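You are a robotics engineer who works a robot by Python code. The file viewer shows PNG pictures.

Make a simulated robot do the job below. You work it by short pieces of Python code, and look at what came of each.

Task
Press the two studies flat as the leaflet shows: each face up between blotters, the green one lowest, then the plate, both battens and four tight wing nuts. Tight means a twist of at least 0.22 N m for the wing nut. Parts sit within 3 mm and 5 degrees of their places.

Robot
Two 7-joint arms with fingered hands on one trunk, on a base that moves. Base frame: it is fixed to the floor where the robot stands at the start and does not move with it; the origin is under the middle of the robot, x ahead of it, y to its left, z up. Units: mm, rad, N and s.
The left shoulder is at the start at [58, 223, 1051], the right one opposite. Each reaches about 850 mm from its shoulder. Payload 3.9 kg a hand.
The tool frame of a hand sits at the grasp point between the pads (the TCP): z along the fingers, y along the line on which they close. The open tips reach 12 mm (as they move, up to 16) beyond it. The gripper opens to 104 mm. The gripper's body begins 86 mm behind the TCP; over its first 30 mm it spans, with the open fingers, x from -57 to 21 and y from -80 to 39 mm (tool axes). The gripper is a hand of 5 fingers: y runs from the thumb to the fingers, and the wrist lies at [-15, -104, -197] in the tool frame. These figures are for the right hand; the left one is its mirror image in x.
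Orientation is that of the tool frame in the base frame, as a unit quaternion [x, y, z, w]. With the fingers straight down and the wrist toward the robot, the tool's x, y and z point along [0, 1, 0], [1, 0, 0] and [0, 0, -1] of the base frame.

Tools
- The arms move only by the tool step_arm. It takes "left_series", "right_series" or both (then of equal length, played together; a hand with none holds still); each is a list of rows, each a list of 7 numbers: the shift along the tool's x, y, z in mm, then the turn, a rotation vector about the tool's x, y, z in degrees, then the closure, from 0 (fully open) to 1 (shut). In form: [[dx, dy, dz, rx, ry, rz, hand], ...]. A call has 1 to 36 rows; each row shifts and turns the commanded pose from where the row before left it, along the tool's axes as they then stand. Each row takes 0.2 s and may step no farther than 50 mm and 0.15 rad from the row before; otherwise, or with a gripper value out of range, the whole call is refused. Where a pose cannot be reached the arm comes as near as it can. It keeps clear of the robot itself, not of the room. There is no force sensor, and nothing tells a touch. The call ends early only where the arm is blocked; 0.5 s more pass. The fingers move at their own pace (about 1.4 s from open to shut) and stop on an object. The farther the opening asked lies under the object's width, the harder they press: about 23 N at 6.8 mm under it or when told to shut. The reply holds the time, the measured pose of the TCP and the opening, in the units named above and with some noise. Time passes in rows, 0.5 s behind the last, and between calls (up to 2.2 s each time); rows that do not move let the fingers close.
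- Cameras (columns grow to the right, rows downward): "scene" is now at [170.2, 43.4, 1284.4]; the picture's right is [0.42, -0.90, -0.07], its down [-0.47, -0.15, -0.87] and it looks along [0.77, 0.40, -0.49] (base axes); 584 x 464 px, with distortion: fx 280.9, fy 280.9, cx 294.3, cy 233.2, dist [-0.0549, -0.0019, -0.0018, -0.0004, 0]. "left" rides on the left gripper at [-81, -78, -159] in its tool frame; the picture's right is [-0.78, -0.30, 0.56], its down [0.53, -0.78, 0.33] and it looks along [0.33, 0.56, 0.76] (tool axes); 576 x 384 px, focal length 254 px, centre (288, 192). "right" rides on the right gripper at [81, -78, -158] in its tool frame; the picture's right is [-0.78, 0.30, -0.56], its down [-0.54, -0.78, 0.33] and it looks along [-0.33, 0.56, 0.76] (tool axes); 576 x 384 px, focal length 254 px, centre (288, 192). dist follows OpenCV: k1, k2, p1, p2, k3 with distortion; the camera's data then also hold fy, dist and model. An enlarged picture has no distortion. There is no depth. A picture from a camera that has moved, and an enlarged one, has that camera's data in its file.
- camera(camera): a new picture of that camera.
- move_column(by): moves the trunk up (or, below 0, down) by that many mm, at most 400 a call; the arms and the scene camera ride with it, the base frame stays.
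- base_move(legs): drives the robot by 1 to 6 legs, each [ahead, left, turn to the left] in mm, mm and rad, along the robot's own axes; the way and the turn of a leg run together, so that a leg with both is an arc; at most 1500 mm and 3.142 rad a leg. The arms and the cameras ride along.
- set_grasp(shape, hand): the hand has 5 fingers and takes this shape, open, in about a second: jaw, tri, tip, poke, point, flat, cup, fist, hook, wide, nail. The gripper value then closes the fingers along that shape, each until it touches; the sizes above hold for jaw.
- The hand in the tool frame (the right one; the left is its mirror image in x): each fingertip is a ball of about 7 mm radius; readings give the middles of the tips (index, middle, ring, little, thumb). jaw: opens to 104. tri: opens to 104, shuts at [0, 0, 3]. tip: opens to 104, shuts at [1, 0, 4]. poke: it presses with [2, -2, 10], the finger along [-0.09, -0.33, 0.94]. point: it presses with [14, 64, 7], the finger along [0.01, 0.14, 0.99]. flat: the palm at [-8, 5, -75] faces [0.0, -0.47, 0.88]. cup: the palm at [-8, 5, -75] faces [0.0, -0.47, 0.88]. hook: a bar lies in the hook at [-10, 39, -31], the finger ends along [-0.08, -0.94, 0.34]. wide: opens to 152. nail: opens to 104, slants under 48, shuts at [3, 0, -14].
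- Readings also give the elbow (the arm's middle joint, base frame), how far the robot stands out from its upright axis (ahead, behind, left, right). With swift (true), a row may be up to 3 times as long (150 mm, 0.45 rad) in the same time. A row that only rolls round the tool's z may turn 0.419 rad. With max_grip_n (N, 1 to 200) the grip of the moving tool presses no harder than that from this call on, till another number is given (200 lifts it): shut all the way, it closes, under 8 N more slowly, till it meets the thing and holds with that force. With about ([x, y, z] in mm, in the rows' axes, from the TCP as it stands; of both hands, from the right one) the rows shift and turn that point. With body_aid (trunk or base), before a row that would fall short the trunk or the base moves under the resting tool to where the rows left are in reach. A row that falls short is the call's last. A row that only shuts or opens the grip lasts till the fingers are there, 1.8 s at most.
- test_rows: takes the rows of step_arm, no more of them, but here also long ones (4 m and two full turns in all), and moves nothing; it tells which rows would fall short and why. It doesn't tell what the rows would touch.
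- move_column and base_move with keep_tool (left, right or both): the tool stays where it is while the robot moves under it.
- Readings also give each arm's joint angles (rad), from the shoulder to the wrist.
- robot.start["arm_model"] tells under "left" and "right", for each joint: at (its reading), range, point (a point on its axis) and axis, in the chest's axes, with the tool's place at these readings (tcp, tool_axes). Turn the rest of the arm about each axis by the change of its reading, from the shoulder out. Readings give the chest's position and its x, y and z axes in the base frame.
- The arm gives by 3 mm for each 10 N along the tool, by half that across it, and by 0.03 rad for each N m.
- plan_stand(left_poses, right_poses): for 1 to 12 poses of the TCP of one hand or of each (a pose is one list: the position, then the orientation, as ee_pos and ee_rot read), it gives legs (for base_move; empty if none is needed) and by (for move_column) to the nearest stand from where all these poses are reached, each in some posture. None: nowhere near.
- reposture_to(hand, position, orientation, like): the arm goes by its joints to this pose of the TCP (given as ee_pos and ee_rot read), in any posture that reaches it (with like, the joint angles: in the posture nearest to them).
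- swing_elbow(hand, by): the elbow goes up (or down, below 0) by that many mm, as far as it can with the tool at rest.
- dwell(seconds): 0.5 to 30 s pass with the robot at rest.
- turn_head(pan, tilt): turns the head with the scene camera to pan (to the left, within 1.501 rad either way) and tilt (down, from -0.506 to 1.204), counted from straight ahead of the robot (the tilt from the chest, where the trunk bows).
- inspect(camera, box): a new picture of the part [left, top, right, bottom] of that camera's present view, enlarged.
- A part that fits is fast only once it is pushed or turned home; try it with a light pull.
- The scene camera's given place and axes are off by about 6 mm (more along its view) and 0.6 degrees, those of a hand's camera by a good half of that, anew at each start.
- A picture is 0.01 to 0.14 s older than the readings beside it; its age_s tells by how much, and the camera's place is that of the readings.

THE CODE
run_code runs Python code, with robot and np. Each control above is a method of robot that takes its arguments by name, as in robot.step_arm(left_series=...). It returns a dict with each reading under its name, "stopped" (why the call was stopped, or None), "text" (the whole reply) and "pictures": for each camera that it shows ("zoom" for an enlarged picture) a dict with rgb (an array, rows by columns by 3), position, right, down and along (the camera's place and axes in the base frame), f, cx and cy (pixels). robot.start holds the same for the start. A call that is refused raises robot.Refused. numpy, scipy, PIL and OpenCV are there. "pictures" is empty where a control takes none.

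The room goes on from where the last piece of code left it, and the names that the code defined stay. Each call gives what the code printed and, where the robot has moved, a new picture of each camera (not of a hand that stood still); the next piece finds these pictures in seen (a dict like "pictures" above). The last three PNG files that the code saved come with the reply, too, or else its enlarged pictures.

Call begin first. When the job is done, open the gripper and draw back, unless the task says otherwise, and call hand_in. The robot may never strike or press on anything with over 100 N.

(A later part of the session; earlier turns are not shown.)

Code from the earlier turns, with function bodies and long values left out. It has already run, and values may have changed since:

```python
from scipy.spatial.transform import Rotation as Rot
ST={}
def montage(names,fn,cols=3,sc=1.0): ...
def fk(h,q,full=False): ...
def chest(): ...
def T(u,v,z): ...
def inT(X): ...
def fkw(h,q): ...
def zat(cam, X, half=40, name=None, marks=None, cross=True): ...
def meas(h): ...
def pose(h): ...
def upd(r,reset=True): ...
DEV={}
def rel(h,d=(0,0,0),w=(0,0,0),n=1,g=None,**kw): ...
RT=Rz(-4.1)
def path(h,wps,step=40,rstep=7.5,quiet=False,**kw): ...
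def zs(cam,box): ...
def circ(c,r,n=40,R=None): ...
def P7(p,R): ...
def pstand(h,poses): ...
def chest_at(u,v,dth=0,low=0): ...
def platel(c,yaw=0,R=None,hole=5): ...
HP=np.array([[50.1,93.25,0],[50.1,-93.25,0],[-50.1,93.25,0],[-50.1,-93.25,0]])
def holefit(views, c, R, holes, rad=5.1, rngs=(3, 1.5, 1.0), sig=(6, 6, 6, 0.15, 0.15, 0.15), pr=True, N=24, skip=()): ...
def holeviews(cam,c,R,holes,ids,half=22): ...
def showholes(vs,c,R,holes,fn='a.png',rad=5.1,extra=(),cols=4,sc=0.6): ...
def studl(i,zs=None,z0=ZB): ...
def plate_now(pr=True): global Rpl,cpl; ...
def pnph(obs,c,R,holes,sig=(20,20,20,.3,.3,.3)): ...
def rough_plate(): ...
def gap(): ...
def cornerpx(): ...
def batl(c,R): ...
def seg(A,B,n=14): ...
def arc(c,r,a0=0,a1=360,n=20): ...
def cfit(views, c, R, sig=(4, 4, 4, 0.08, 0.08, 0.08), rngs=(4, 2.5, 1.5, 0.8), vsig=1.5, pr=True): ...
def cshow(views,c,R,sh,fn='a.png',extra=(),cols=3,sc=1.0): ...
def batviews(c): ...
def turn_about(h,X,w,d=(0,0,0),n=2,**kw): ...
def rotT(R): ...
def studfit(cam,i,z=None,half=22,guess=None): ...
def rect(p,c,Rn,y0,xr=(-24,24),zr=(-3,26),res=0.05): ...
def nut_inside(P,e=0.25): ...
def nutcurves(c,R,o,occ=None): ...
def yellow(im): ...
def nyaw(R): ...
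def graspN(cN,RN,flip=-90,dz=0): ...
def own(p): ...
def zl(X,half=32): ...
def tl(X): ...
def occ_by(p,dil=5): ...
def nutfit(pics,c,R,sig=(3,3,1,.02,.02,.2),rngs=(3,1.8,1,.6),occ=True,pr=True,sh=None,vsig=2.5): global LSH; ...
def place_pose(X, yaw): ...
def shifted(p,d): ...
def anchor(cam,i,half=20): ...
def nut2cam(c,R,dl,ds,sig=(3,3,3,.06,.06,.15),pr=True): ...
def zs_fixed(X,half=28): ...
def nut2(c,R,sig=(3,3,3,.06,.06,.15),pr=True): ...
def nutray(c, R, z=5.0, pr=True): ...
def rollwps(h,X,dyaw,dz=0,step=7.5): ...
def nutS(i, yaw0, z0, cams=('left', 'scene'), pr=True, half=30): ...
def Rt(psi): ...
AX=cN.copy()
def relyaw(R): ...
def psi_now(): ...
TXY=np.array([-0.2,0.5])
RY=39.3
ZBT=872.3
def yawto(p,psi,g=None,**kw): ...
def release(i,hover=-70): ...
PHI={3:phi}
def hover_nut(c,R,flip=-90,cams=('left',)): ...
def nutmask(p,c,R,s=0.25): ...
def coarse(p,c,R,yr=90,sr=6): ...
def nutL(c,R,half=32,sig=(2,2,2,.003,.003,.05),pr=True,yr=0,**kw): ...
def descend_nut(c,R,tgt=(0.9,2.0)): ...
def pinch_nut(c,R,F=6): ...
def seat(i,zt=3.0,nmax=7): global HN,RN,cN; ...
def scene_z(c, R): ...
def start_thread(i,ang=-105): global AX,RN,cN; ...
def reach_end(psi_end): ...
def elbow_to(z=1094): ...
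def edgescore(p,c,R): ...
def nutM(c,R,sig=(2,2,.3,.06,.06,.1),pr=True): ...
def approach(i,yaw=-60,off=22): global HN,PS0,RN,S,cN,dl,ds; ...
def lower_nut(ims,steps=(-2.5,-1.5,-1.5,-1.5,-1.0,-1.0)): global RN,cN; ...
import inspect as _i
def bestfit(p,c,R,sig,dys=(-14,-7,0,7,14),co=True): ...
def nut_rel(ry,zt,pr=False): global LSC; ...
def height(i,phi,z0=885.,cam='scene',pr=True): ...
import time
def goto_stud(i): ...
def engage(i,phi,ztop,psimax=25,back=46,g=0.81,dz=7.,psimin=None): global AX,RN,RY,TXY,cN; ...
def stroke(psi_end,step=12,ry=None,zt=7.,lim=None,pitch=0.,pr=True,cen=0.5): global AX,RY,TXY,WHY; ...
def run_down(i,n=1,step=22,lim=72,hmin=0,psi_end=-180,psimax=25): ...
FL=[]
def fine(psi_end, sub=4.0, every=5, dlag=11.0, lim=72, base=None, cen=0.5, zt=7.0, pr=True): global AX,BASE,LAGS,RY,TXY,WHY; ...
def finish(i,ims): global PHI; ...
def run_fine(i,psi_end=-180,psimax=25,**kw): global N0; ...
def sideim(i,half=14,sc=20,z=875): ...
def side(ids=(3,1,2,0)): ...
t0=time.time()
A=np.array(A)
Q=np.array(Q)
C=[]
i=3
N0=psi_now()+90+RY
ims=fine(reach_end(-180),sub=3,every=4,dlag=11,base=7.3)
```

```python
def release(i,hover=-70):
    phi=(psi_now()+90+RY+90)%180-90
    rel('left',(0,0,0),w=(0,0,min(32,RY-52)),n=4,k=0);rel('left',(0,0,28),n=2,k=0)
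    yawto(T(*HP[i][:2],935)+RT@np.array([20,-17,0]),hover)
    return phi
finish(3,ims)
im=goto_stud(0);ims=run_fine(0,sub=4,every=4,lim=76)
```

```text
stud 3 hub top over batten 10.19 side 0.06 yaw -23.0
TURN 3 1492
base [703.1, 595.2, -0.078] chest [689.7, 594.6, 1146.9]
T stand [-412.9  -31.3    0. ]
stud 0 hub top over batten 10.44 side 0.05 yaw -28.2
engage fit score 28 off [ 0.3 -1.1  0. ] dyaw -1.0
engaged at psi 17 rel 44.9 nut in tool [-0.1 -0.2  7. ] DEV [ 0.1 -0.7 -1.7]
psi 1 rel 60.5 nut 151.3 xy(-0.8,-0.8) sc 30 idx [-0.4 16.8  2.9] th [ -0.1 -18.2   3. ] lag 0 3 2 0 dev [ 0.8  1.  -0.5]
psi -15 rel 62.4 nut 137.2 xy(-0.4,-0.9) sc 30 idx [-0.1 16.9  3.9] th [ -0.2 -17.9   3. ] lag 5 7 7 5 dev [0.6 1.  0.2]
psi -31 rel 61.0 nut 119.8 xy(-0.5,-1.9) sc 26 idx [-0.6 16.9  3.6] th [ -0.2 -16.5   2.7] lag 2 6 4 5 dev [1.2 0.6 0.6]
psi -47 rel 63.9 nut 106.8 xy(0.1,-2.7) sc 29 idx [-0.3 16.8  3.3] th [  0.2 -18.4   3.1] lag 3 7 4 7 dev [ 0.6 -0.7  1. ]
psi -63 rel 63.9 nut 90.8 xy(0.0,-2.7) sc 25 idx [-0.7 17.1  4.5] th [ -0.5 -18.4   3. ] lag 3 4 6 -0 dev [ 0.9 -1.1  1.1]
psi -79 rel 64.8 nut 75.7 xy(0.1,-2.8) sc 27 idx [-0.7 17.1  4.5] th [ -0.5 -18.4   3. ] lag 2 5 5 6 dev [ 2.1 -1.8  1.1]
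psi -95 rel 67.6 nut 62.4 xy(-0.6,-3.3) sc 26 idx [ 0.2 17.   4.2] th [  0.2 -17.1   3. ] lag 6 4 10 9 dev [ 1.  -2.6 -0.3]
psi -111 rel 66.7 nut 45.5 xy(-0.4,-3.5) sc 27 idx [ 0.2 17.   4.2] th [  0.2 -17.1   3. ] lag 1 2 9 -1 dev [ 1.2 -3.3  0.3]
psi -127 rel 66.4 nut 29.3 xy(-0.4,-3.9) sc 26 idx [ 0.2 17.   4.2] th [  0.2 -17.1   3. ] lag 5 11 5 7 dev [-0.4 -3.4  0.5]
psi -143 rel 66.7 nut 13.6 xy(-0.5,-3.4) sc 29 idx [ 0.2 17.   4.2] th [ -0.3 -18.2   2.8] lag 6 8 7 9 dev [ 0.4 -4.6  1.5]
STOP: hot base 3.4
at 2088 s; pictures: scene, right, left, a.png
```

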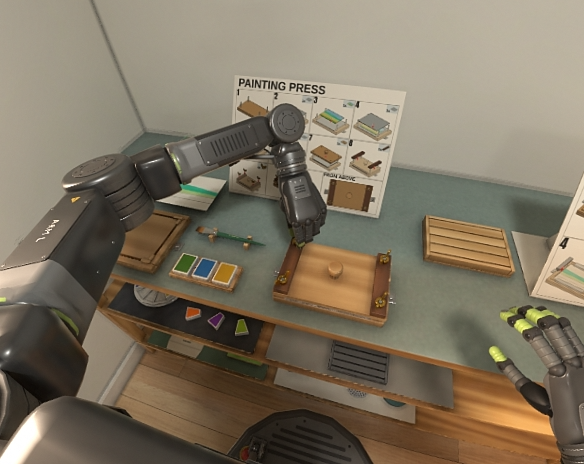

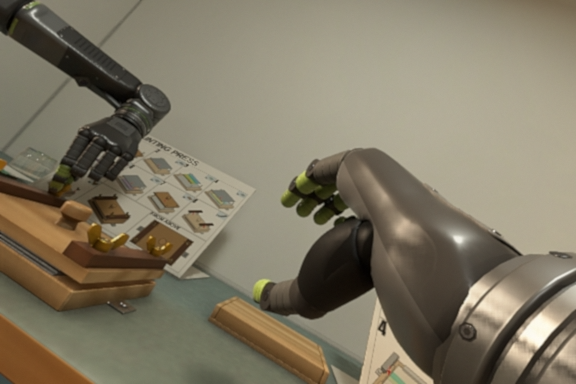

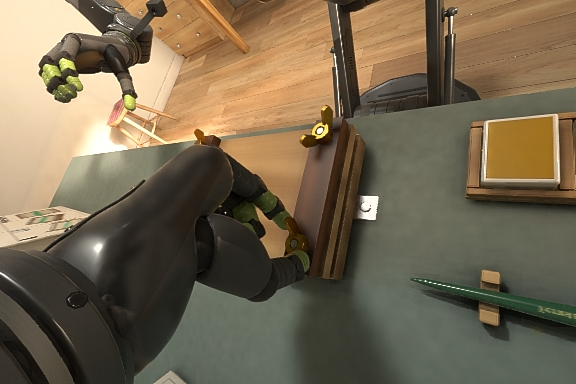

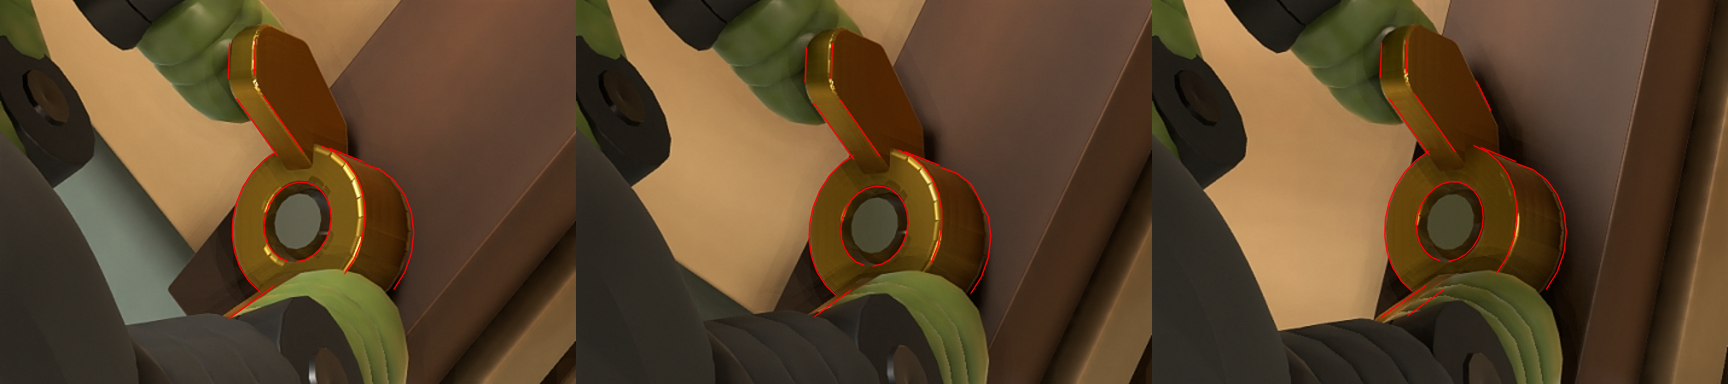

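```python
rel('left',(0,-3,0),n=2,k=0)
finish(0,ims)
def fine(psi_end,sub=4.,every=4,dlag=14.,lim=76,base=None,cen=0.5,zt=7.,pr=True):
    global TXY,RY,AX,WHY,LAGS,BASE
    ims=[];WHY='end';corr=np.zeros(3);LAGS=[];n=0;buf=[]
    while psi_now()>psi_end+0.5:
        d=max(-sub,psi_end-psi_now())
        w=rollwps('left',AX,d,0);w=[(p+corr,R) for p,R in w];AX=AX+corr;corr=corr*0
        path('left',w,rstep=8,k=0,quiet=True);n+=1;RY=min(RY-d,max(RY,62))
        lag=DEV['left'][1][2];BASE=base if base is not None else (np.mean(LAGS[:4]) if len(LAGS)>=3 else 4.)
        LAGS.append(lag);buf.append('%.0f'%lag);ft=np.array(ST['left_fingertips'])
        FL.append((psi_now(),lag,ft[[0,4]],DEV['left'][0],ST['left_joint angles']))
        dv=DEV['left'][0]*[1,1,0];nd=np.linalg.norm(dv)
        if nd>1.5: corr=RT@dv*(nd-1.5)/nd*0.4
        hot=lag-BASE>dlag or nd>4.8
        if n%every==0 or hot or psi_now()<=psi_end+0.5:
            RY,t,c,R,im,p=nut_rel(RY,zt);TXY=t[:2];ims.append(im)
            if pr: print('psi %.0f rel %.1f nut %.1f xy(%.1f,%.1f) sc %.0f'%(psi_now(),RY,psi_now()+90+RY,t[0],t[1],LSC),'idx',ft[0],'th',ft[4],'lag',' '.join(buf),'dev',DEV['left'][0].round(1))
            buf=[]
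            if RY<63.5:
                c2=cen*(pose('left')[1]@np.array([t[0]+.5,t[1]+.8,0]));c2[2]=0;corr=corr+c2*min(1,1.0/max(np.linalg.norm(c2),1e-6))
            if RY>lim: WHY='limit';break
            if LSC<16 and ft[4][1]<-13.5: WHY='fit';break
            if hot: WHY='hot';break
    if WHY!='end': print('STOP:',WHY,'base %.1f'%BASE)
    return ims
im=goto_stud(2);ims=run_fine(2)
```

```text
stud 0 hub top over batten 9.54 side 0.70 yaw 13.7
TURN 0 1454
base [673.9, 602.0, -0.071] chest [663.2, 604.1, 1147.0]
T stand [-442.5  -26.6    0. ]
stud 2 hub top over batten 9.00 side 0.10 yaw -28.7
engage fit score 25 off [1.7 0.  0. ] dyaw -1.1
engaged at psi 16 rel 44.0 nut in tool [-1.4 -0.4  7. ] DEV [-0.2  0.5 -2.7]
psi 0 rel 59.9 nut 150.1 xy(-1.5,-0.1) sc 30 idx [-0.3 16.6  4.2] th [ -0.9 -17.7   3.7] lag -4 -1 -2 -4 dev [-1.2  0.9 -0.2]
psi -16 rel 62.3 nut 136.5 xy(-1.4,-1.2) sc 29 idx [-0.4 15.5  4.5] th [ -1.9 -16.2   3.5] lag 6 7 -2 -1 dev [-1.  -0.7 -0.3]
psi -32 rel 62.8 nut 121.0 xy(-0.8,-1.3) sc 28 idx [ 0.1 17.   3.8] th [ -1.9 -16.2   3.5] lag 7 4 8 -2 dev [-1.3  0.7 -0.7]
psi -48 rel 61.8 nut 104.0 xy(-0.3,-0.4) sc 29 idx [ 0.1 17.   3.8] th [  0.7 -17.2   2.8] lag -1 3 -3 1 dev [-1.1  0.8 -0.7]
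psi -64 rel 60.6 nut 86.8 xy(0.2,-1.0) sc 29 idx [ 0.1 17.   3.8] th [  0.7 -17.2   2.8] lag 1 -2 0 -4 dev [-0.1  0.6 -0.7]
psi -80 rel 63.0 nut 73.2 xy(0.1,-1.5) sc 31 idx [-0.5 16.6  3.9] th [ -0.7 -17.4   3.1] lag -1 4 -2 4 dev [-1.5 -0.2  0.5]
psi -96 rel 63.8 nut 58.0 xy(-0.3,-1.7) sc 30 idx [-0.5 16.6  3.9] th [ -0.1 -18.    4. ] lag 3 5 -1 -2 dev [ 0.4  0.8 -0.9]
psi -112 rel 64.5 nut 42.7 xy(0.3,-2.0) sc 31 idx [ 0.3 17.5  3.7] th [ -0.1 -18.3   2.4] lag 4 -1 2 6 dev [-1.7 -0.1  0.2]
psi -128 rel 65.1 nut 27.3 xy(0.0,-1.9) sc 29 idx [ 0.3 17.5  3.7] th [ -0.1 -18.3   2.4] lag -0 1 6 -3 dev [-0.2  1.  -0.6]
psi -144 rel 66.7 nut 12.9 xy(-0.2,-2.5) sc 30 idx [ 0.3 17.5  3.7] th [ -0.1 -18.3   2.4] lag -0 2 7 4 dev [-0.4  0.7 -0.8]
psi -160 rel 67.2 nut -2.6 xy(-0.3,-3.0) sc 31 idx [ 0.3 17.5  3.7] th [ -0.2 -17.3   2.3] lag 1 7 6 3 dev [-0.8  1.5  0.2]
psi -164 rel 67.2 nut -6.6 xy(-0.1,-2.8) sc 30 idx [ 0.3 17.5  3.7] th [ -0.2 -17.3   2.3] lag 11 dev [-0.9  1.4 -0.1]
STOP: hot base -2.8
at 2131 s; pictures: scene, right, left, a.png
```

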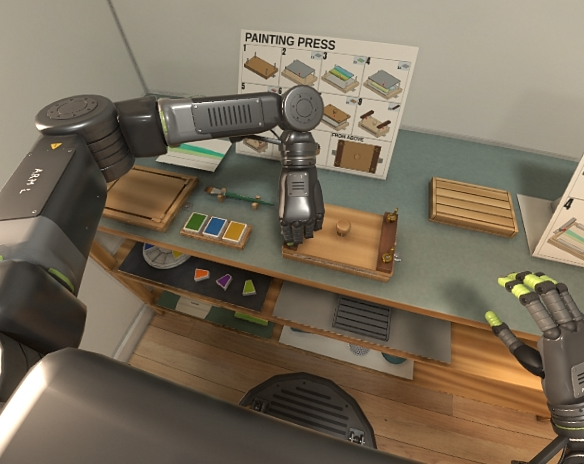

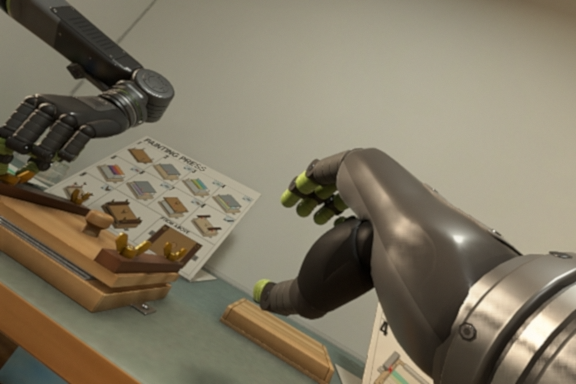

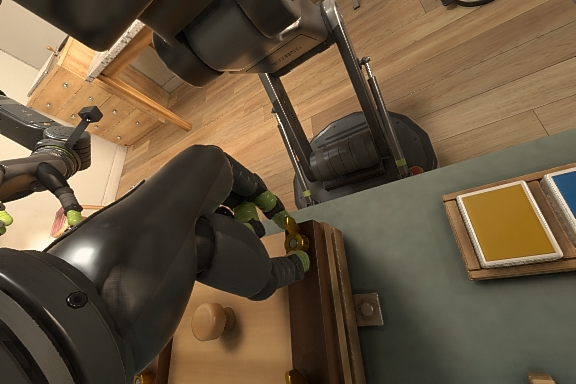

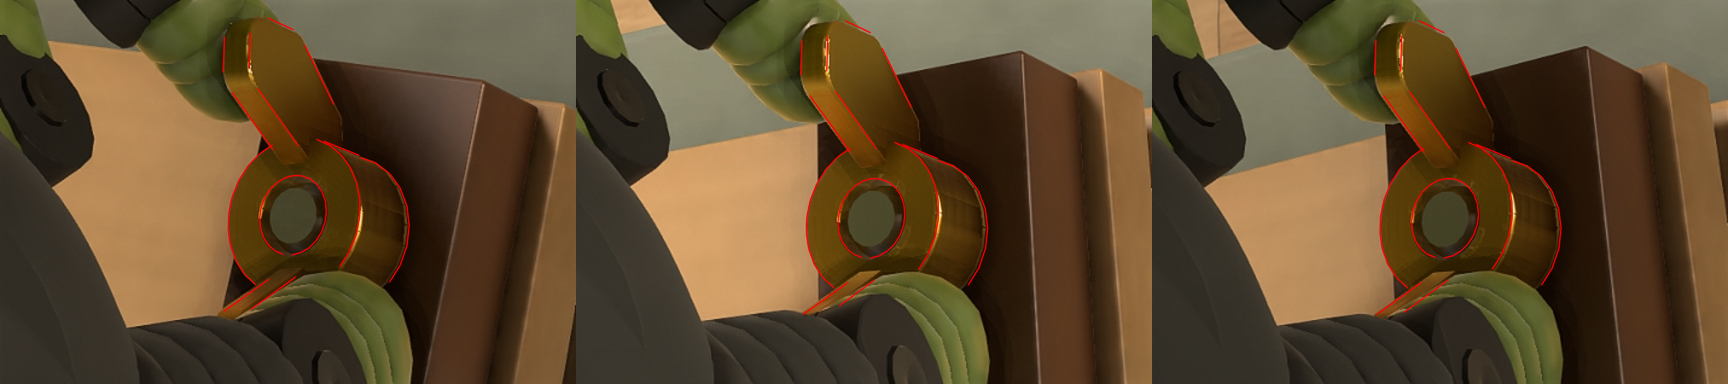

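```python
finish(2,ims)
im=goto_stud(1);ims=run_fine(1,dlag=16)
```

```text
stud 2 hub top over batten 8.69 side 0.26 yaw -6.2
TURN 2 1494
base [688.3, 415.5, -0.081] chest [679.1, 416.3, 1145.6]
T stand [-414.9 -211.6    0. ]
stud 1 hub top over batten 11.29 side 0.58 yaw -25.1
engage fit score 26 off [-0.5  0.9  0. ] dyaw -0.6
engaged at psi 20 rel 44.3 nut in tool [0.2 1.  7. ] DEV [ 0.3 -3.5 -0.5]
psi 4 rel 60.6 nut 154.9 xy(-0.9,0.1) sc 28 idx [-0.2 16.9  3.9] th [  0.1 -18.5   2.8] lag 2 1 2 -1 dev [-0.3  0.4 -1.8]
psi -12 rel 60.9 nut 139.2 xy(0.1,-0.2) sc 30 idx [ 0.2 15.9  3.7] th [ -0.5 -18.    2.6] lag 4 -1 1 2 dev [-0.6 -1.6 -0. ]
psi -28 rel 60.1 nut 122.4 xy(1.2,-1.0) sc 28 idx [-0.1 17.3  4. ] th [  0.3 -17.5   3.2] lag 5 -2 4 2 dev [ 0.4 -2.   0.2]
psi -44 rel 60.3 nut 106.6 xy(1.3,-1.4) sc 29 idx [-0.1 17.3  4. ] th [ -1.  -18.1   3. ] lag -1 2 4 -0 dev [-0.5 -1.7 -0.6]
psi -60 rel 61.8 nut 92.1 xy(0.5,-1.5) sc 29 idx [-0.1 17.3  4. ] th [ -1.  -18.1   3. ] lag -2 4 1 -1 dev [ 0.2 -2.6 -0.7]
psi -76 rel 63.3 nut 77.6 xy(-0.6,-1.3) sc 32 idx [-0.6 17.7  3. ] th [ -0.4 -17.3   2.5] lag -1 4 1 -2 dev [-1.2 -0.4 -1.3]
psi -92 rel 65.3 nut 63.6 xy(-0.3,-1.5) sc 30 idx [ 0.3 17.4  4.4] th [ -0.4 -17.3   2.5] lag -0 2 -1 1 dev [ 0.2  0.1 -1.5]
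psi -108 rel 66.5 nut 48.8 xy(-0.4,-2.0) sc 28 idx [ 0.3 17.4  4.4] th [ -0.4 -17.3   2.5] lag 3 4 5 0 dev [-0.2  0.2 -0.4]
psi -124 rel 66.5 nut 32.8 xy(-0.2,-2.4) sc 29 idx [ 0.3 17.4  4.4] th [ -0.4 -17.3   2.5] lag 3 4 8 8 dev [-0.6 -1.5 -1.8]
psi -140 rel 68.3 nut 18.6 xy(-0.6,-1.9) sc 28 idx [ 0.1 16.9  5.4] th [ -1. -18.   3.] lag 6 3 6 7 dev [ 0.1 -0.9 -1.6]
psi -156 rel 67.1 nut 1.4 xy(-0.4,-2.4) sc 30 idx [ 0.1 16.8  4.5] th [ -0.4 -18.1   4.1] lag 4 8 8 6 dev [-0.6  1.  -1.3]
psi -172 rel 68.4 nut -13.3 xy(-0.5,-2.6) sc 30 idx [-0.1 17.2  4.2] th [ -0.9 -17.8   3. ] lag 8 12 10 4 dev [-0.2  0.  -1. ]
psi -180 rel 70.0 nut -19.7 xy(-0.7,-2.4) sc 29 idx [-0.1 17.2  4.2] th [ -0.9 -17.8   3. ] lag 11 8 dev [ 0.1 -0.1 -1. ]
stud 1 hub top over batten 11.03 side 0.66 yaw -18.9
TURN 1 1493
at 2185 s; pictures: scene, right, left, a.png
```

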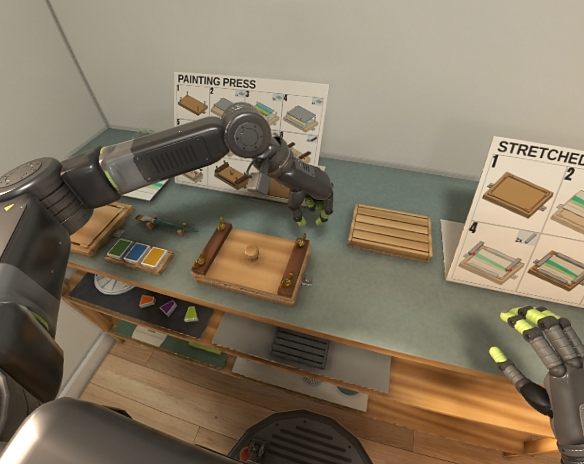

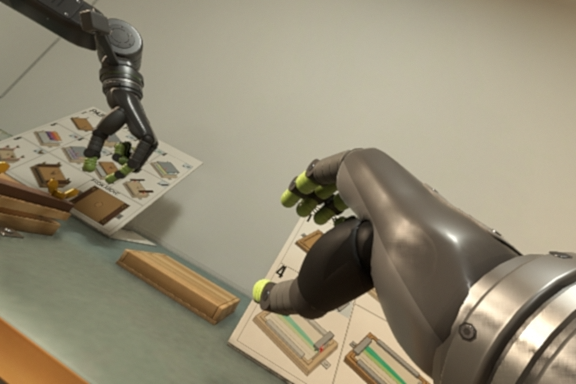

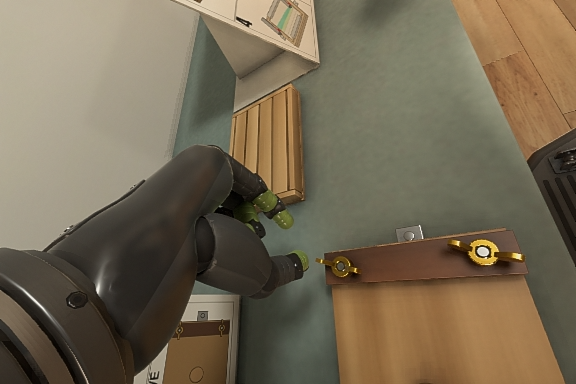

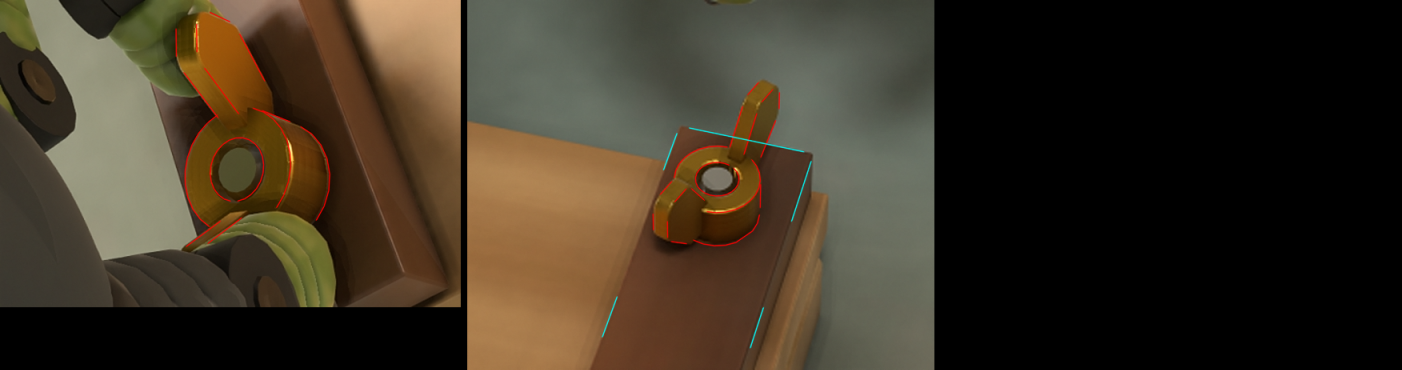

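```python
def tighten(i,lim=75.,dlag=19,maxturn=170,psimax=25):
    global N0
    engage(i,PHI[i],ZBT+10.2,psimax=psimax);N0=psi_now()+90+RY
    ims=fine(max(reach_end(-180),psi_now()-maxturn),sub=3,every=2,lim=lim,dlag=dlag)
    montage(ims[-3:],'a.png',cols=3)
    return ims
im=goto_stud(3);ims=tighten(3,maxturn=110)
```

```text
base [667.6, 421.9, -0.062] chest [653.3, 422.4, 1146.1]
T stand [-436.  -206.7    0. ]
stud 3 hub top over batten 10.39 side 0.09 yaw -22.9
engage fit score 27 off [-0.4 -2.3 -0. ] dyaw -0.0
engaged at psi 23 rel 44.3 nut in tool [0.3 1.6 7. ] DEV [ 0.6  1.9 -0.3]
psi 17 rel 50.4 nut 157.5 xy(1.3,0.6) sc 27 idx [-0.2 16.6  4.1] th [  0.1 -18.6   2.7] lag 4 2 dev [0.9 0.8 0.1]
psi 11 rel 56.5 nut 157.6 xy(0.3,-1.2) sc 27 idx [-0.2 16.6  4.1] th [  0.1 -18.6   2.7] lag 0 0 dev [0.4 1.3 0.5]
psi 5 rel 62.1 nut 157.1 xy(-0.7,0.0) sc 27 idx [ 0.3 18.2  4.1] th [  0.1 -18.6   2.7] lag 3 3 dev [ 0.4 -0.6  0. ]
psi -1 rel 67.2 nut 156.3 xy(-1.1,-0.9) sc 29 idx [ 0.2 16.9  5.1] th [ -1.4 -19.5   2.9] lag 2 5 dev [0.1 0.8 0.5]
psi -7 rel 67.1 nut 150.2 xy(-0.9,-1.1) sc 31 idx [ 0.9 16.9  3.9] th [ -0.9 -18.4   3.5] lag 0 0 dev [0.4 0.7 0.3]
psi -13 rel 68.0 nut 145.1 xy(-1.7,-3.1) sc 15 idx [-0.1 14.8  4.4] th [-3.7 -8.7  1.2] lag 7 6 dev [2.4 1.9 0.6]
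psi -19 rel 73.4 nut 144.4 xy(-2.7,-2.6) sc 21 idx [ 0.  17.4  3.8] th [ -4.1 -14.8   3.1] lag 4 3 dev [1.5 1.4 1. ]
psi -25 rel 74.6 nut 139.7 xy(-2.8,-2.7) sc 22 idx [ 0.  17.4  3.8] th [ -5.5 -15.4   2.4] lag 8 8 dev [1.5 1.2 0.5]
psi -31 rel 75.0 nut 134.0 xy(-2.8,-2.5) sc 22 idx [ 0.  17.4  3.8] th [ -5.5 -15.4   2.4] lag 6 10 dev [1.  1.1 0.7]
psi -37 rel 76.3 nut 129.4 xy(-2.9,-2.6) sc 22 idx [ 0.  17.4  3.8] th [ -5.5 -15.4   2.4] lag 7 8 dev [1.  0.8 0.1]
STOP: limit base 1.6
at 2206 s; pictures: scene, right, left, a.png
```

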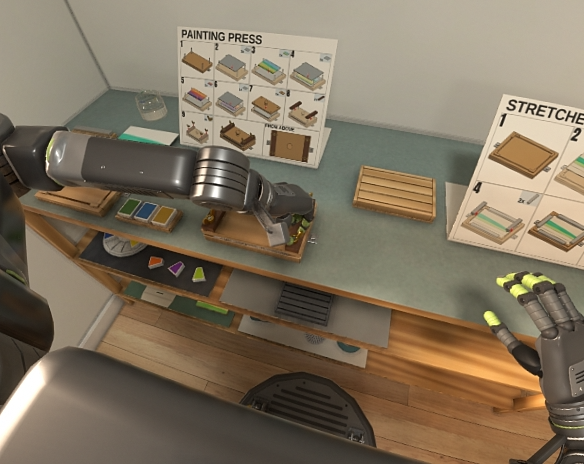

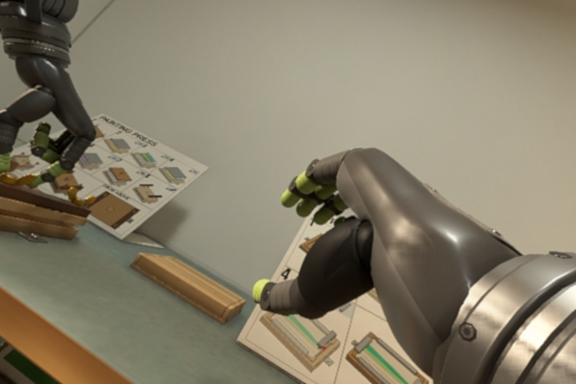

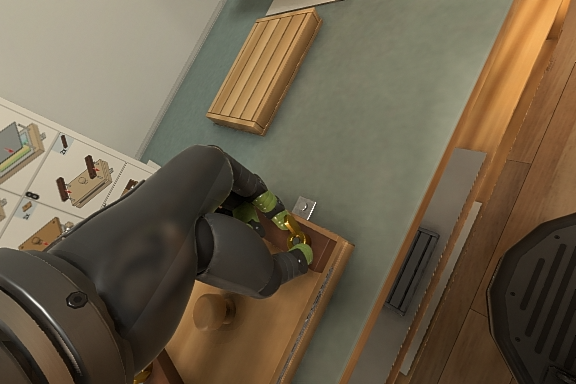

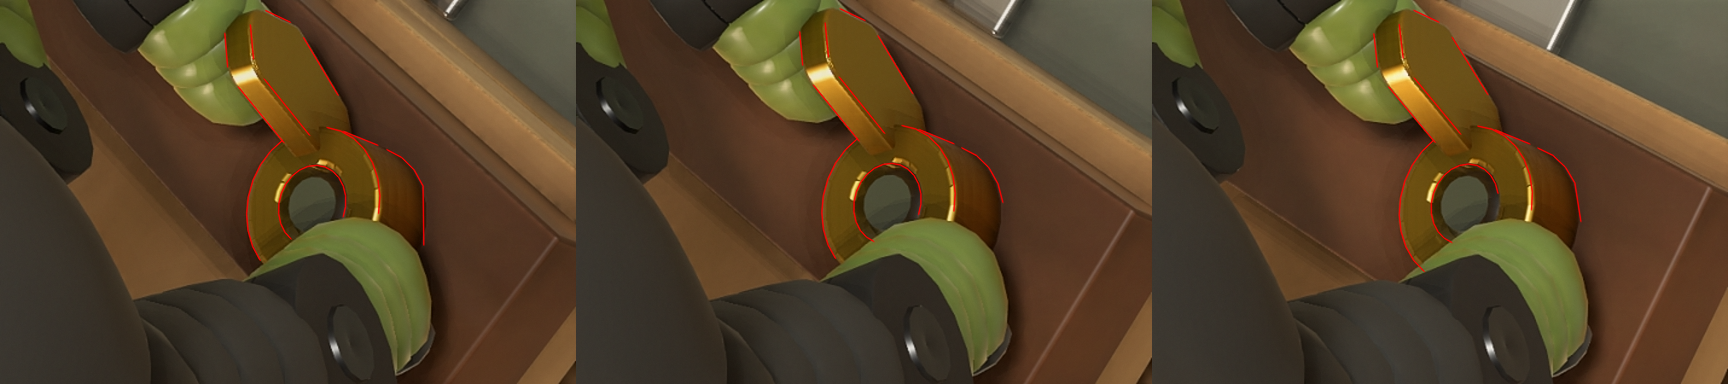

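```python
AM=robot.start['arm_model']['left'];print(type(AM),AM.keys() if hasattr(AM,'keys') else len(AM));print(str(AM)[:1500])
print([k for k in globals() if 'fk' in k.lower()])
```

```text
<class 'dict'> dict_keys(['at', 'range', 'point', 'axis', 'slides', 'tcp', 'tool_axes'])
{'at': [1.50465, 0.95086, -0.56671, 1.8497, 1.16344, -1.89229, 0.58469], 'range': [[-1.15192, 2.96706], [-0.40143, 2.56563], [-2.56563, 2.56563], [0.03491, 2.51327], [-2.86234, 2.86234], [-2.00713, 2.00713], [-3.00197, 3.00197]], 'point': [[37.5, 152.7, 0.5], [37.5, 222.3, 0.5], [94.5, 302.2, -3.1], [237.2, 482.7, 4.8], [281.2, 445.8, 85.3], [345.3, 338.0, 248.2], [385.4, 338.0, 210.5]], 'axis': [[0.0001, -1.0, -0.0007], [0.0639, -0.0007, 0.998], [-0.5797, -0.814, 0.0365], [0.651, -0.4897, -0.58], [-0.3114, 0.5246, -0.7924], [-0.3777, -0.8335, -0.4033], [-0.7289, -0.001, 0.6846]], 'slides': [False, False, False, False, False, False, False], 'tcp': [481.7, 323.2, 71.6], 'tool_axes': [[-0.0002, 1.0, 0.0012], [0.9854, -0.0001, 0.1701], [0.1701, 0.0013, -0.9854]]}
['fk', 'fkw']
at 2206 s; pictures: none, as the robot has not moved
```

```python
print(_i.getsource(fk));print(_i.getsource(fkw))
import matplotlib;matplotlib.use('Agg');import matplotlib.pyplot as plt
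```

```text
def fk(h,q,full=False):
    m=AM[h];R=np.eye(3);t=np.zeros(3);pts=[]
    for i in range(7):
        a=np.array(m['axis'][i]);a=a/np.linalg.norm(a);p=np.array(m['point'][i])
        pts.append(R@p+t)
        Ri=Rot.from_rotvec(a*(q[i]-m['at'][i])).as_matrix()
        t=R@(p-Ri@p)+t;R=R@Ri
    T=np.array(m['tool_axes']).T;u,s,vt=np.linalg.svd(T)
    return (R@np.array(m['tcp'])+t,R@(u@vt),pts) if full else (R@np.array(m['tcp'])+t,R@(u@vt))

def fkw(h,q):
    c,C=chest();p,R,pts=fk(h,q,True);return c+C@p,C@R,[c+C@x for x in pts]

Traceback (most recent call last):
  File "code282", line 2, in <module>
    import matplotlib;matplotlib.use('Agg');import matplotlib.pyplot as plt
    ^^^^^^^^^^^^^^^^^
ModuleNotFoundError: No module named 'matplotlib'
at 2206 s; pictures: none, as the robot has not moved
```

```python
AM=robot.start['arm_model']
c_,C_=chest()
rows=[]
for psi,lag,ft,dv,q in FL:
    Rw=C_@fk('left',q)[1];e=RT.T@Rot.from_matrix(Rw@Rt(psi).T).as_rotvec()*1000;rows.append((psi,lag,e[2]))
rows=np.array(rows);brk=[0]+[k for k in range(1,len(rows)) if rows[k,0]>rows[k-1,0]]+[len(rows)]
for a,b in zip(brk[:-1],brk[1:]):
    r=rows[a:b];print(a,b,'sd diff pose %.2f fk %.2f'%(np.diff(r[:,1]).std()/1.414,np.diff(r[:,2]).std()/1.414),'corr %.2f'%np.corrcoef(np.diff(r[:,1]),np.diff(r[:,2]))[0,1])
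for a,b in list(zip(brk[:-1],brk[1:]))[-7:]:
    r=rows[a:b];print(' '.join('%.0f'%x for x in r[:,2]-r[:4,2].mean()))
```

```text
0 50 sd diff pose 2.29 fk 2.10 corr 0.77
50 100 sd diff pose 2.55 fk 2.67 corr 0.84
100 140 sd diff pose 2.78 fk 2.62 corr 0.88
140 179 sd diff pose 2.51 fk 2.35 corr 0.79
179 218 sd diff pose 2.30 fk 2.33 corr 0.73
218 268 sd diff pose 2.58 fk 2.43 corr 0.75
268 318 sd diff pose 2.40 fk 2.51 corr 0.81
318 358 sd diff pose 2.92 fk 1.93 corr 0.80
358 408 sd diff pose 2.36 fk 2.27 corr 0.73
408 458 sd diff pose 2.61 fk 2.19 corr 0.81
458 525 sd diff pose 2.57 fk 2.10 corr 0.78
525 565 sd diff pose 2.72 fk 2.18 corr 0.79
565 610 sd diff pose 3.42 fk 3.00 corr 0.92
610 660 sd diff pose 2.28 fk 2.51 corr 0.86
660 680 sd diff pose 1.95 fk 1.90 corr 0.81
-0 1 1 -2 1 2 1 -3 -3 -5 7 4 -3 -3 0 -1 -6 -4 -2 -2 2 2 2 1 -1 -1 -4 -5 -1 -2 -3 -3 -2 -2 4 1 3 -3 -5 -6 -2 -4 -3 1 -3 -3 0 -4 -4 -1
-1 1 -1 1 3 -1 0 0 4 8 0 3 2 1 -2 4 4 6 1 -1 -3 1 0 2 1 0 -3 1 3 5 3 5 6 6 6 3 1 -4 1 1 -1 -1 4 3 3 1 1 3 -1 7
-1 1 -0 0 -1 -1 2 -2 -1 -0 -2 -1 -0 -3 1 -1 -0 1 -2 -1 2 -1 1 -1 2 1 2 1 -1 1 -3 -0 1 1 -6 -0 0 -1 -0 0 2 -4 1 1 -3 2 1 2 -1 5 1 4 6 -0 5 2 2 4 -1 5 0 3 4 1 4 4 1
-2 2 1 -1 3 4 4 5 2 -0 3 1 0 4 4 4 3 1 4 -0 -0 2 2 5 2 0 5 5 -1 3 7 0 5 7 3 5 6 7 2 5
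-2 2 0 -0 8 7 1 0 9 6 9 3 1 4 0 3 4 2 2 -2 5 7 0 6 6 5 -0 0 6 2 2 7 6 6 8 1 3 4 9 8 2 7 9 5 14
3 1 -2 -2 5 -2 -0 -0 2 -4 3 2 -2 2 3 -1 -5 1 -1 -1 -3 3 -1 -2 -3 -0 0 -4 -0 3 3 -2 1 5 6 6 5 1 5 5 2 7 6 7 9 10 10 4 10 8
2 0 -0 -2 3 3 1 1 -2 -1 5 4 5 3 7 9 6 8 6 3
at 2206 s; pictures: none, as the robot has not moved
```

```python
def press_on(base,goal=13.,sub=2.5,every=3,lim=86,maxturn=90,zt=7.,hist=()):
    global TXY,RY,AX,WHY,L2
    ims=[];WHY='end';corr=np.zeros(3);L2=list(hist);n=0;buf=[];psi_end=max(reach_end(-180),psi_now()-maxturn)
    while psi_now()>psi_end+0.5:
        d=max(-sub,psi_end-psi_now())
        w=rollwps('left',AX,d,0);w=[(p+corr,R) for p,R in w];AX=AX+corr;corr=corr*0
        path('left',w,rstep=8,k=0,quiet=True);n+=1
        lag=DEV['left'][1][2]-base;L2.append(lag);buf.append('%.0f'%lag);ft=np.array(ST['left_fingertips'])
        dv=DEV['left'][0]*[1,1,0];nd=np.linalg.norm(dv)
        if nd>1.8: corr=RT@dv*(nd-1.8)/nd*0.4
        m=np.mean(L2[-8:]);done=len(L2)>=8 and m>=goal;hot=lag>goal+12 or nd>5
        if n%every==0 or hot or done or psi_now()<=psi_end+0.5:
            RY,t,c,R,im,p=nut_rel(RY+1.5,zt);TXY=t[:2];ims.append(im)
            print('psi %.0f rel %.1f nut %.1f xy(%.1f,%.1f) sc %.0f'%(psi_now(),RY,psi_now()+90+RY,t[0],t[1],LSC),'idx',ft[0],'th',ft[4],'lag',' '.join(buf),'mean %.1f'%m,'dev',DEV['left'][0].round(1));buf=[]
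            if done: WHY='goal';break
            if RY>lim: WHY='limit';break
            if LSC<11: WHY='fit';break
            if hot: WHY='hot';break
    print('STOP:',WHY,'mean lag %.1f -> %.2f N m'%(m,m/30));montage(ims[-3:],'a.png',cols=3)
    return ims
ims=press_on(2.0,hist=np.array(LAGS[-6:])-2.0)
```

```text
psi -44 rel 77.5 nut 123.0 xy(-3.4,-2.4) sc 23 idx [ 0.  17.4  3.8] th [ -6.1 -15.1   2.5] lag 8 4 6 mean 5.9 dev [1.  1.2 0.4]
psi -52 rel 78.5 nut 116.6 xy(-3.5,-2.6) sc 23 idx [ 0.  17.4  3.8] th [ -6.1 -15.1   2.5] lag 5 9 8 mean 6.4 dev [1.2 0.8 0.4]
psi -59 rel 79.4 nut 109.9 xy(-3.6,-2.5) sc 24 idx [ 0.  17.4  3.8] th [ -6.1 -15.1   2.5] lag 2 10 11 mean 7.0 dev [1.5 0.8 0.4]
psi -67 rel 80.9 nut 104.0 xy(-4.0,-1.6) sc 24 idx [-0.4 18.   5.2] th [ -6.9 -14.9   1.5] lag 7 8 7 mean 7.7 dev [1.4 1.4 0.4]
psi -74 rel 80.7 nut 96.3 xy(-3.9,-1.6) sc 24 idx [-0.4 18.   5.2] th [ -6.9 -14.9   1.5] lag 6 5 6 mean 7.4 dev [1.6 1.  0.2]
psi -82 rel 81.7 nut 89.7 xy(-4.2,-1.5) sc 24 idx [-0.4 18.   5.2] th [ -6.9 -14.9   1.5] lag 8 9 9 mean 7.2 dev [2.1 0.7 1.9]
psi -89 rel 82.8 nut 83.4 xy(-4.7,-1.3) sc 23 idx [ 0.3 19.3  5. ] th [ -7.4 -15.7   1. ] lag 9 6 8 mean 7.5 dev [2.3 0.5 1.9]
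psi -97 rel 83.3 nut 76.3 xy(-4.7,-1.3) sc 23 idx [ 0.3 19.3  5. ] th [ -7.4 -15.7   1. ] lag 9 11 8 mean 8.7 dev [ 1.7 -0.4  0.3]
psi -104 rel 87.5 nut 73.1 xy(-3.9,-1.8) sc 23 idx [-0.4 20.   5.2] th [ -9.2 -14.7   2.5] lag 8 9 12 mean 9.0 dev [ 1.5 -0.8  0.9]
STOP: limit mean lag 9.0 -> 0.30 N m
at 2221 s; pictures: scene, left, a.png
```

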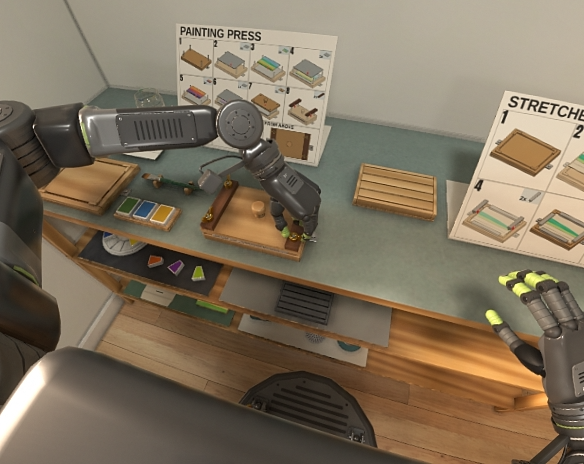

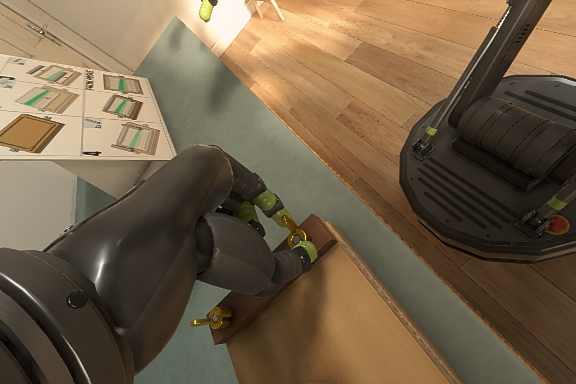

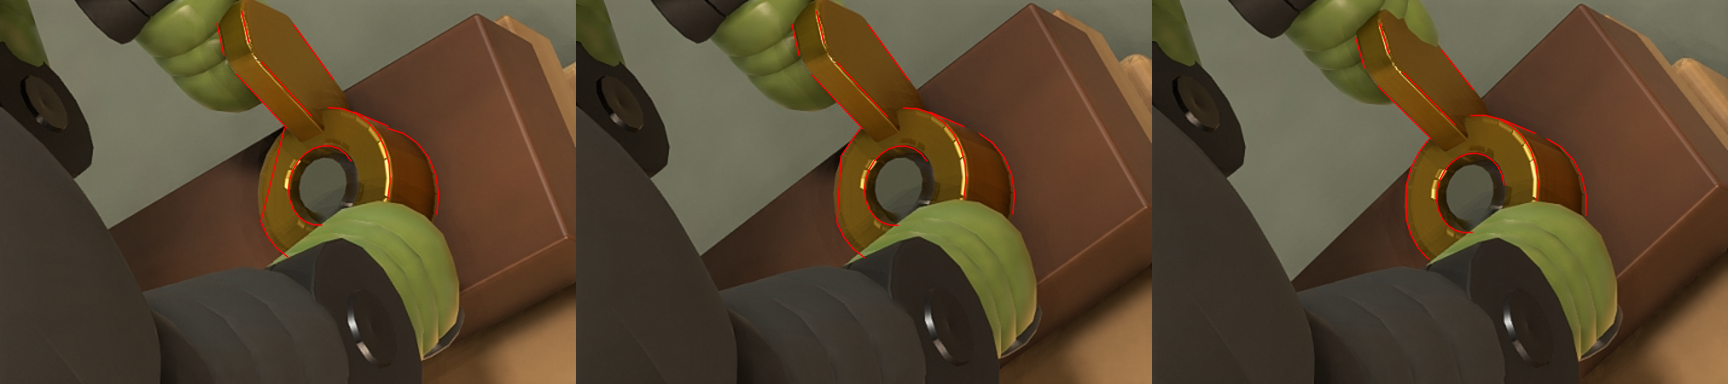

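```python
def release(i,hover=-70):
    phi=(psi_now()+90+RY+90)%180-90
    path('left',rollwps('left',AX,min(40,RY-50)),rstep=8,k=0,quiet=True);rel('left',(0,0,28),n=2,k=0)
    yawto(T(*HP[i][:2],935)+RT@np.array([20,-17,0]),hover)
    return phi
finish(3,ims)
def baseline(n=12,d=1.4):
    global RY
    L=[]
    for k in range(n):
        path('left',rollwps('left',AX,-d,0),rstep=8,k=0,quiet=True);L.append(DEV['left'][1][2]);RY+=d
    print('baseline',np.round(L),'mean %.1f'%np.mean(L[1:]));return np.mean(L[1:])
def tighten(i,goal=12.5,psimax=25,maxturn=120,dz=7.,g=0.81,lim=84):
    global N0,B0
    engage(i,PHI[i],ZBT+9.9,psimax=psimax,back=48,dz=dz,g=g);N0=psi_now()+90+RY
    B0=baseline(13,1.4)
    return press_on(B0,goal=goal,maxturn=maxturn,lim=lim,zt=dz)
ims=tighten(3)
```

```text
stud 3 hub top over batten 10.26 side 0.04 yaw 74.0
TURN 3 1576
engage fit score 27 off [-0.4 -0.  -0. ] dyaw 0.8
engaged at psi -57 rel 42.1 nut in tool [-0.3  0.8  7.1] DEV [ 0.6  1.2 -0.1]
baseline [-1. -1. -1. -1. -4. -2. -3. -1. -3. -1. -2. -0. -2.] mean -1.8
psi -83 rel 67.0 nut 74.0 xy(0.2,-0.2) sc 32 idx [ 0.4 18.2  4. ] th [ -0.9 -18.3   4.4] lag 1 7 5 mean 4.3 dev [ 0.3  0.8 -1.8]
psi -90 rel 72.9 nut 72.4 xy(-0.9,0.2) sc 32 idx [ 0.3 19.7  5. ] th [ -1.9 -18.2   3.5] lag 8 12 11 mean 7.4 dev [ 0.7  0.6 -0.3]
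psi -98 rel 78.0 nut 70.1 xy(-1.7,-0.3) sc 31 idx [ 0.1 17.7  3.8] th [ -4.5 -19.1   3. ] lag 17 19 32 mean 13.8 dev [2.2 1.  0.2]
STOP: goal mean lag 13.8 -> 0.46 N m
at 2242 s; pictures: scene, left, a.png
```

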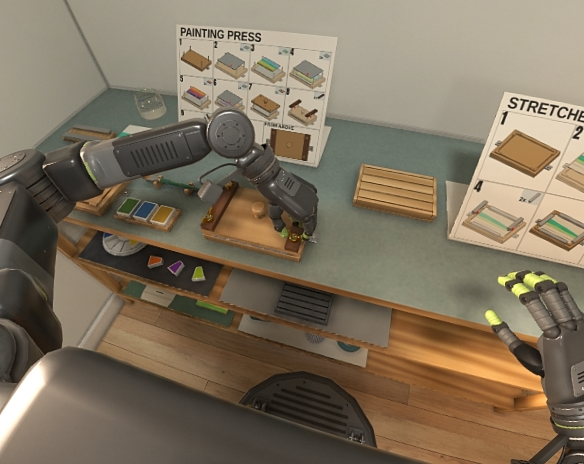

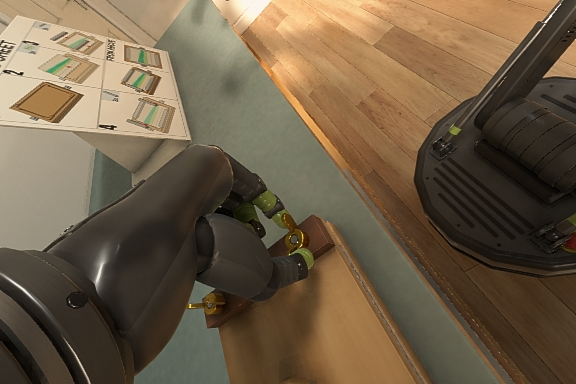

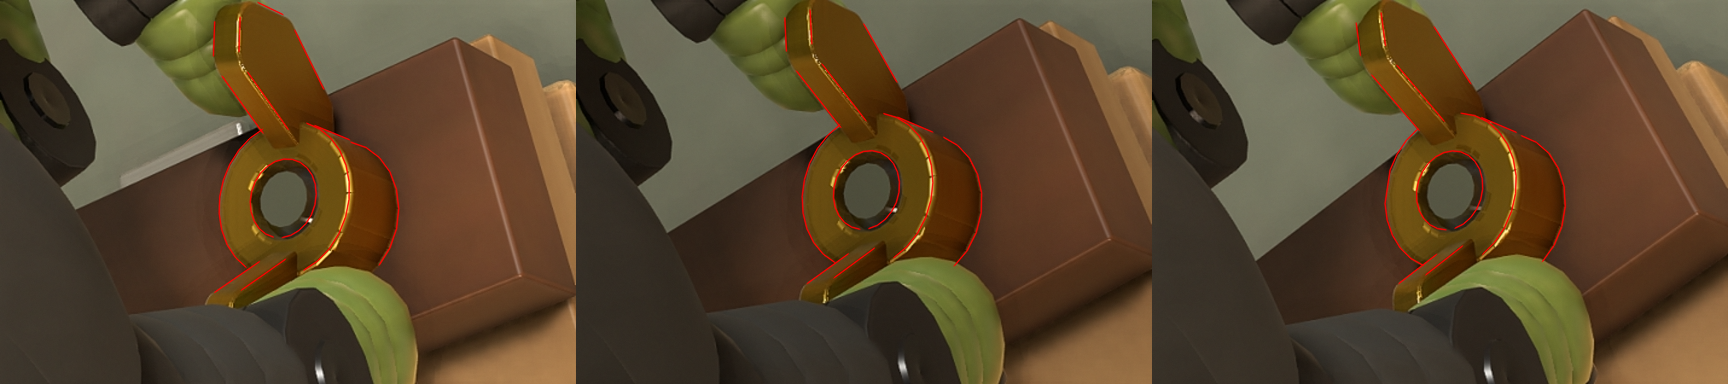

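```python
finish(3,ims)
a=zat('scene',T(0,0,860),150)['rgb'];b=zl(T(*HP[3][:2],880),40)['rgb'];montage([a,b],'b.png')
```

```text
stud 3 hub top over batten 10.23 side 0.00 yaw 72.5
TURN 3 1581
at 2245 s; pictures: scene, left, a.png, b.png
```

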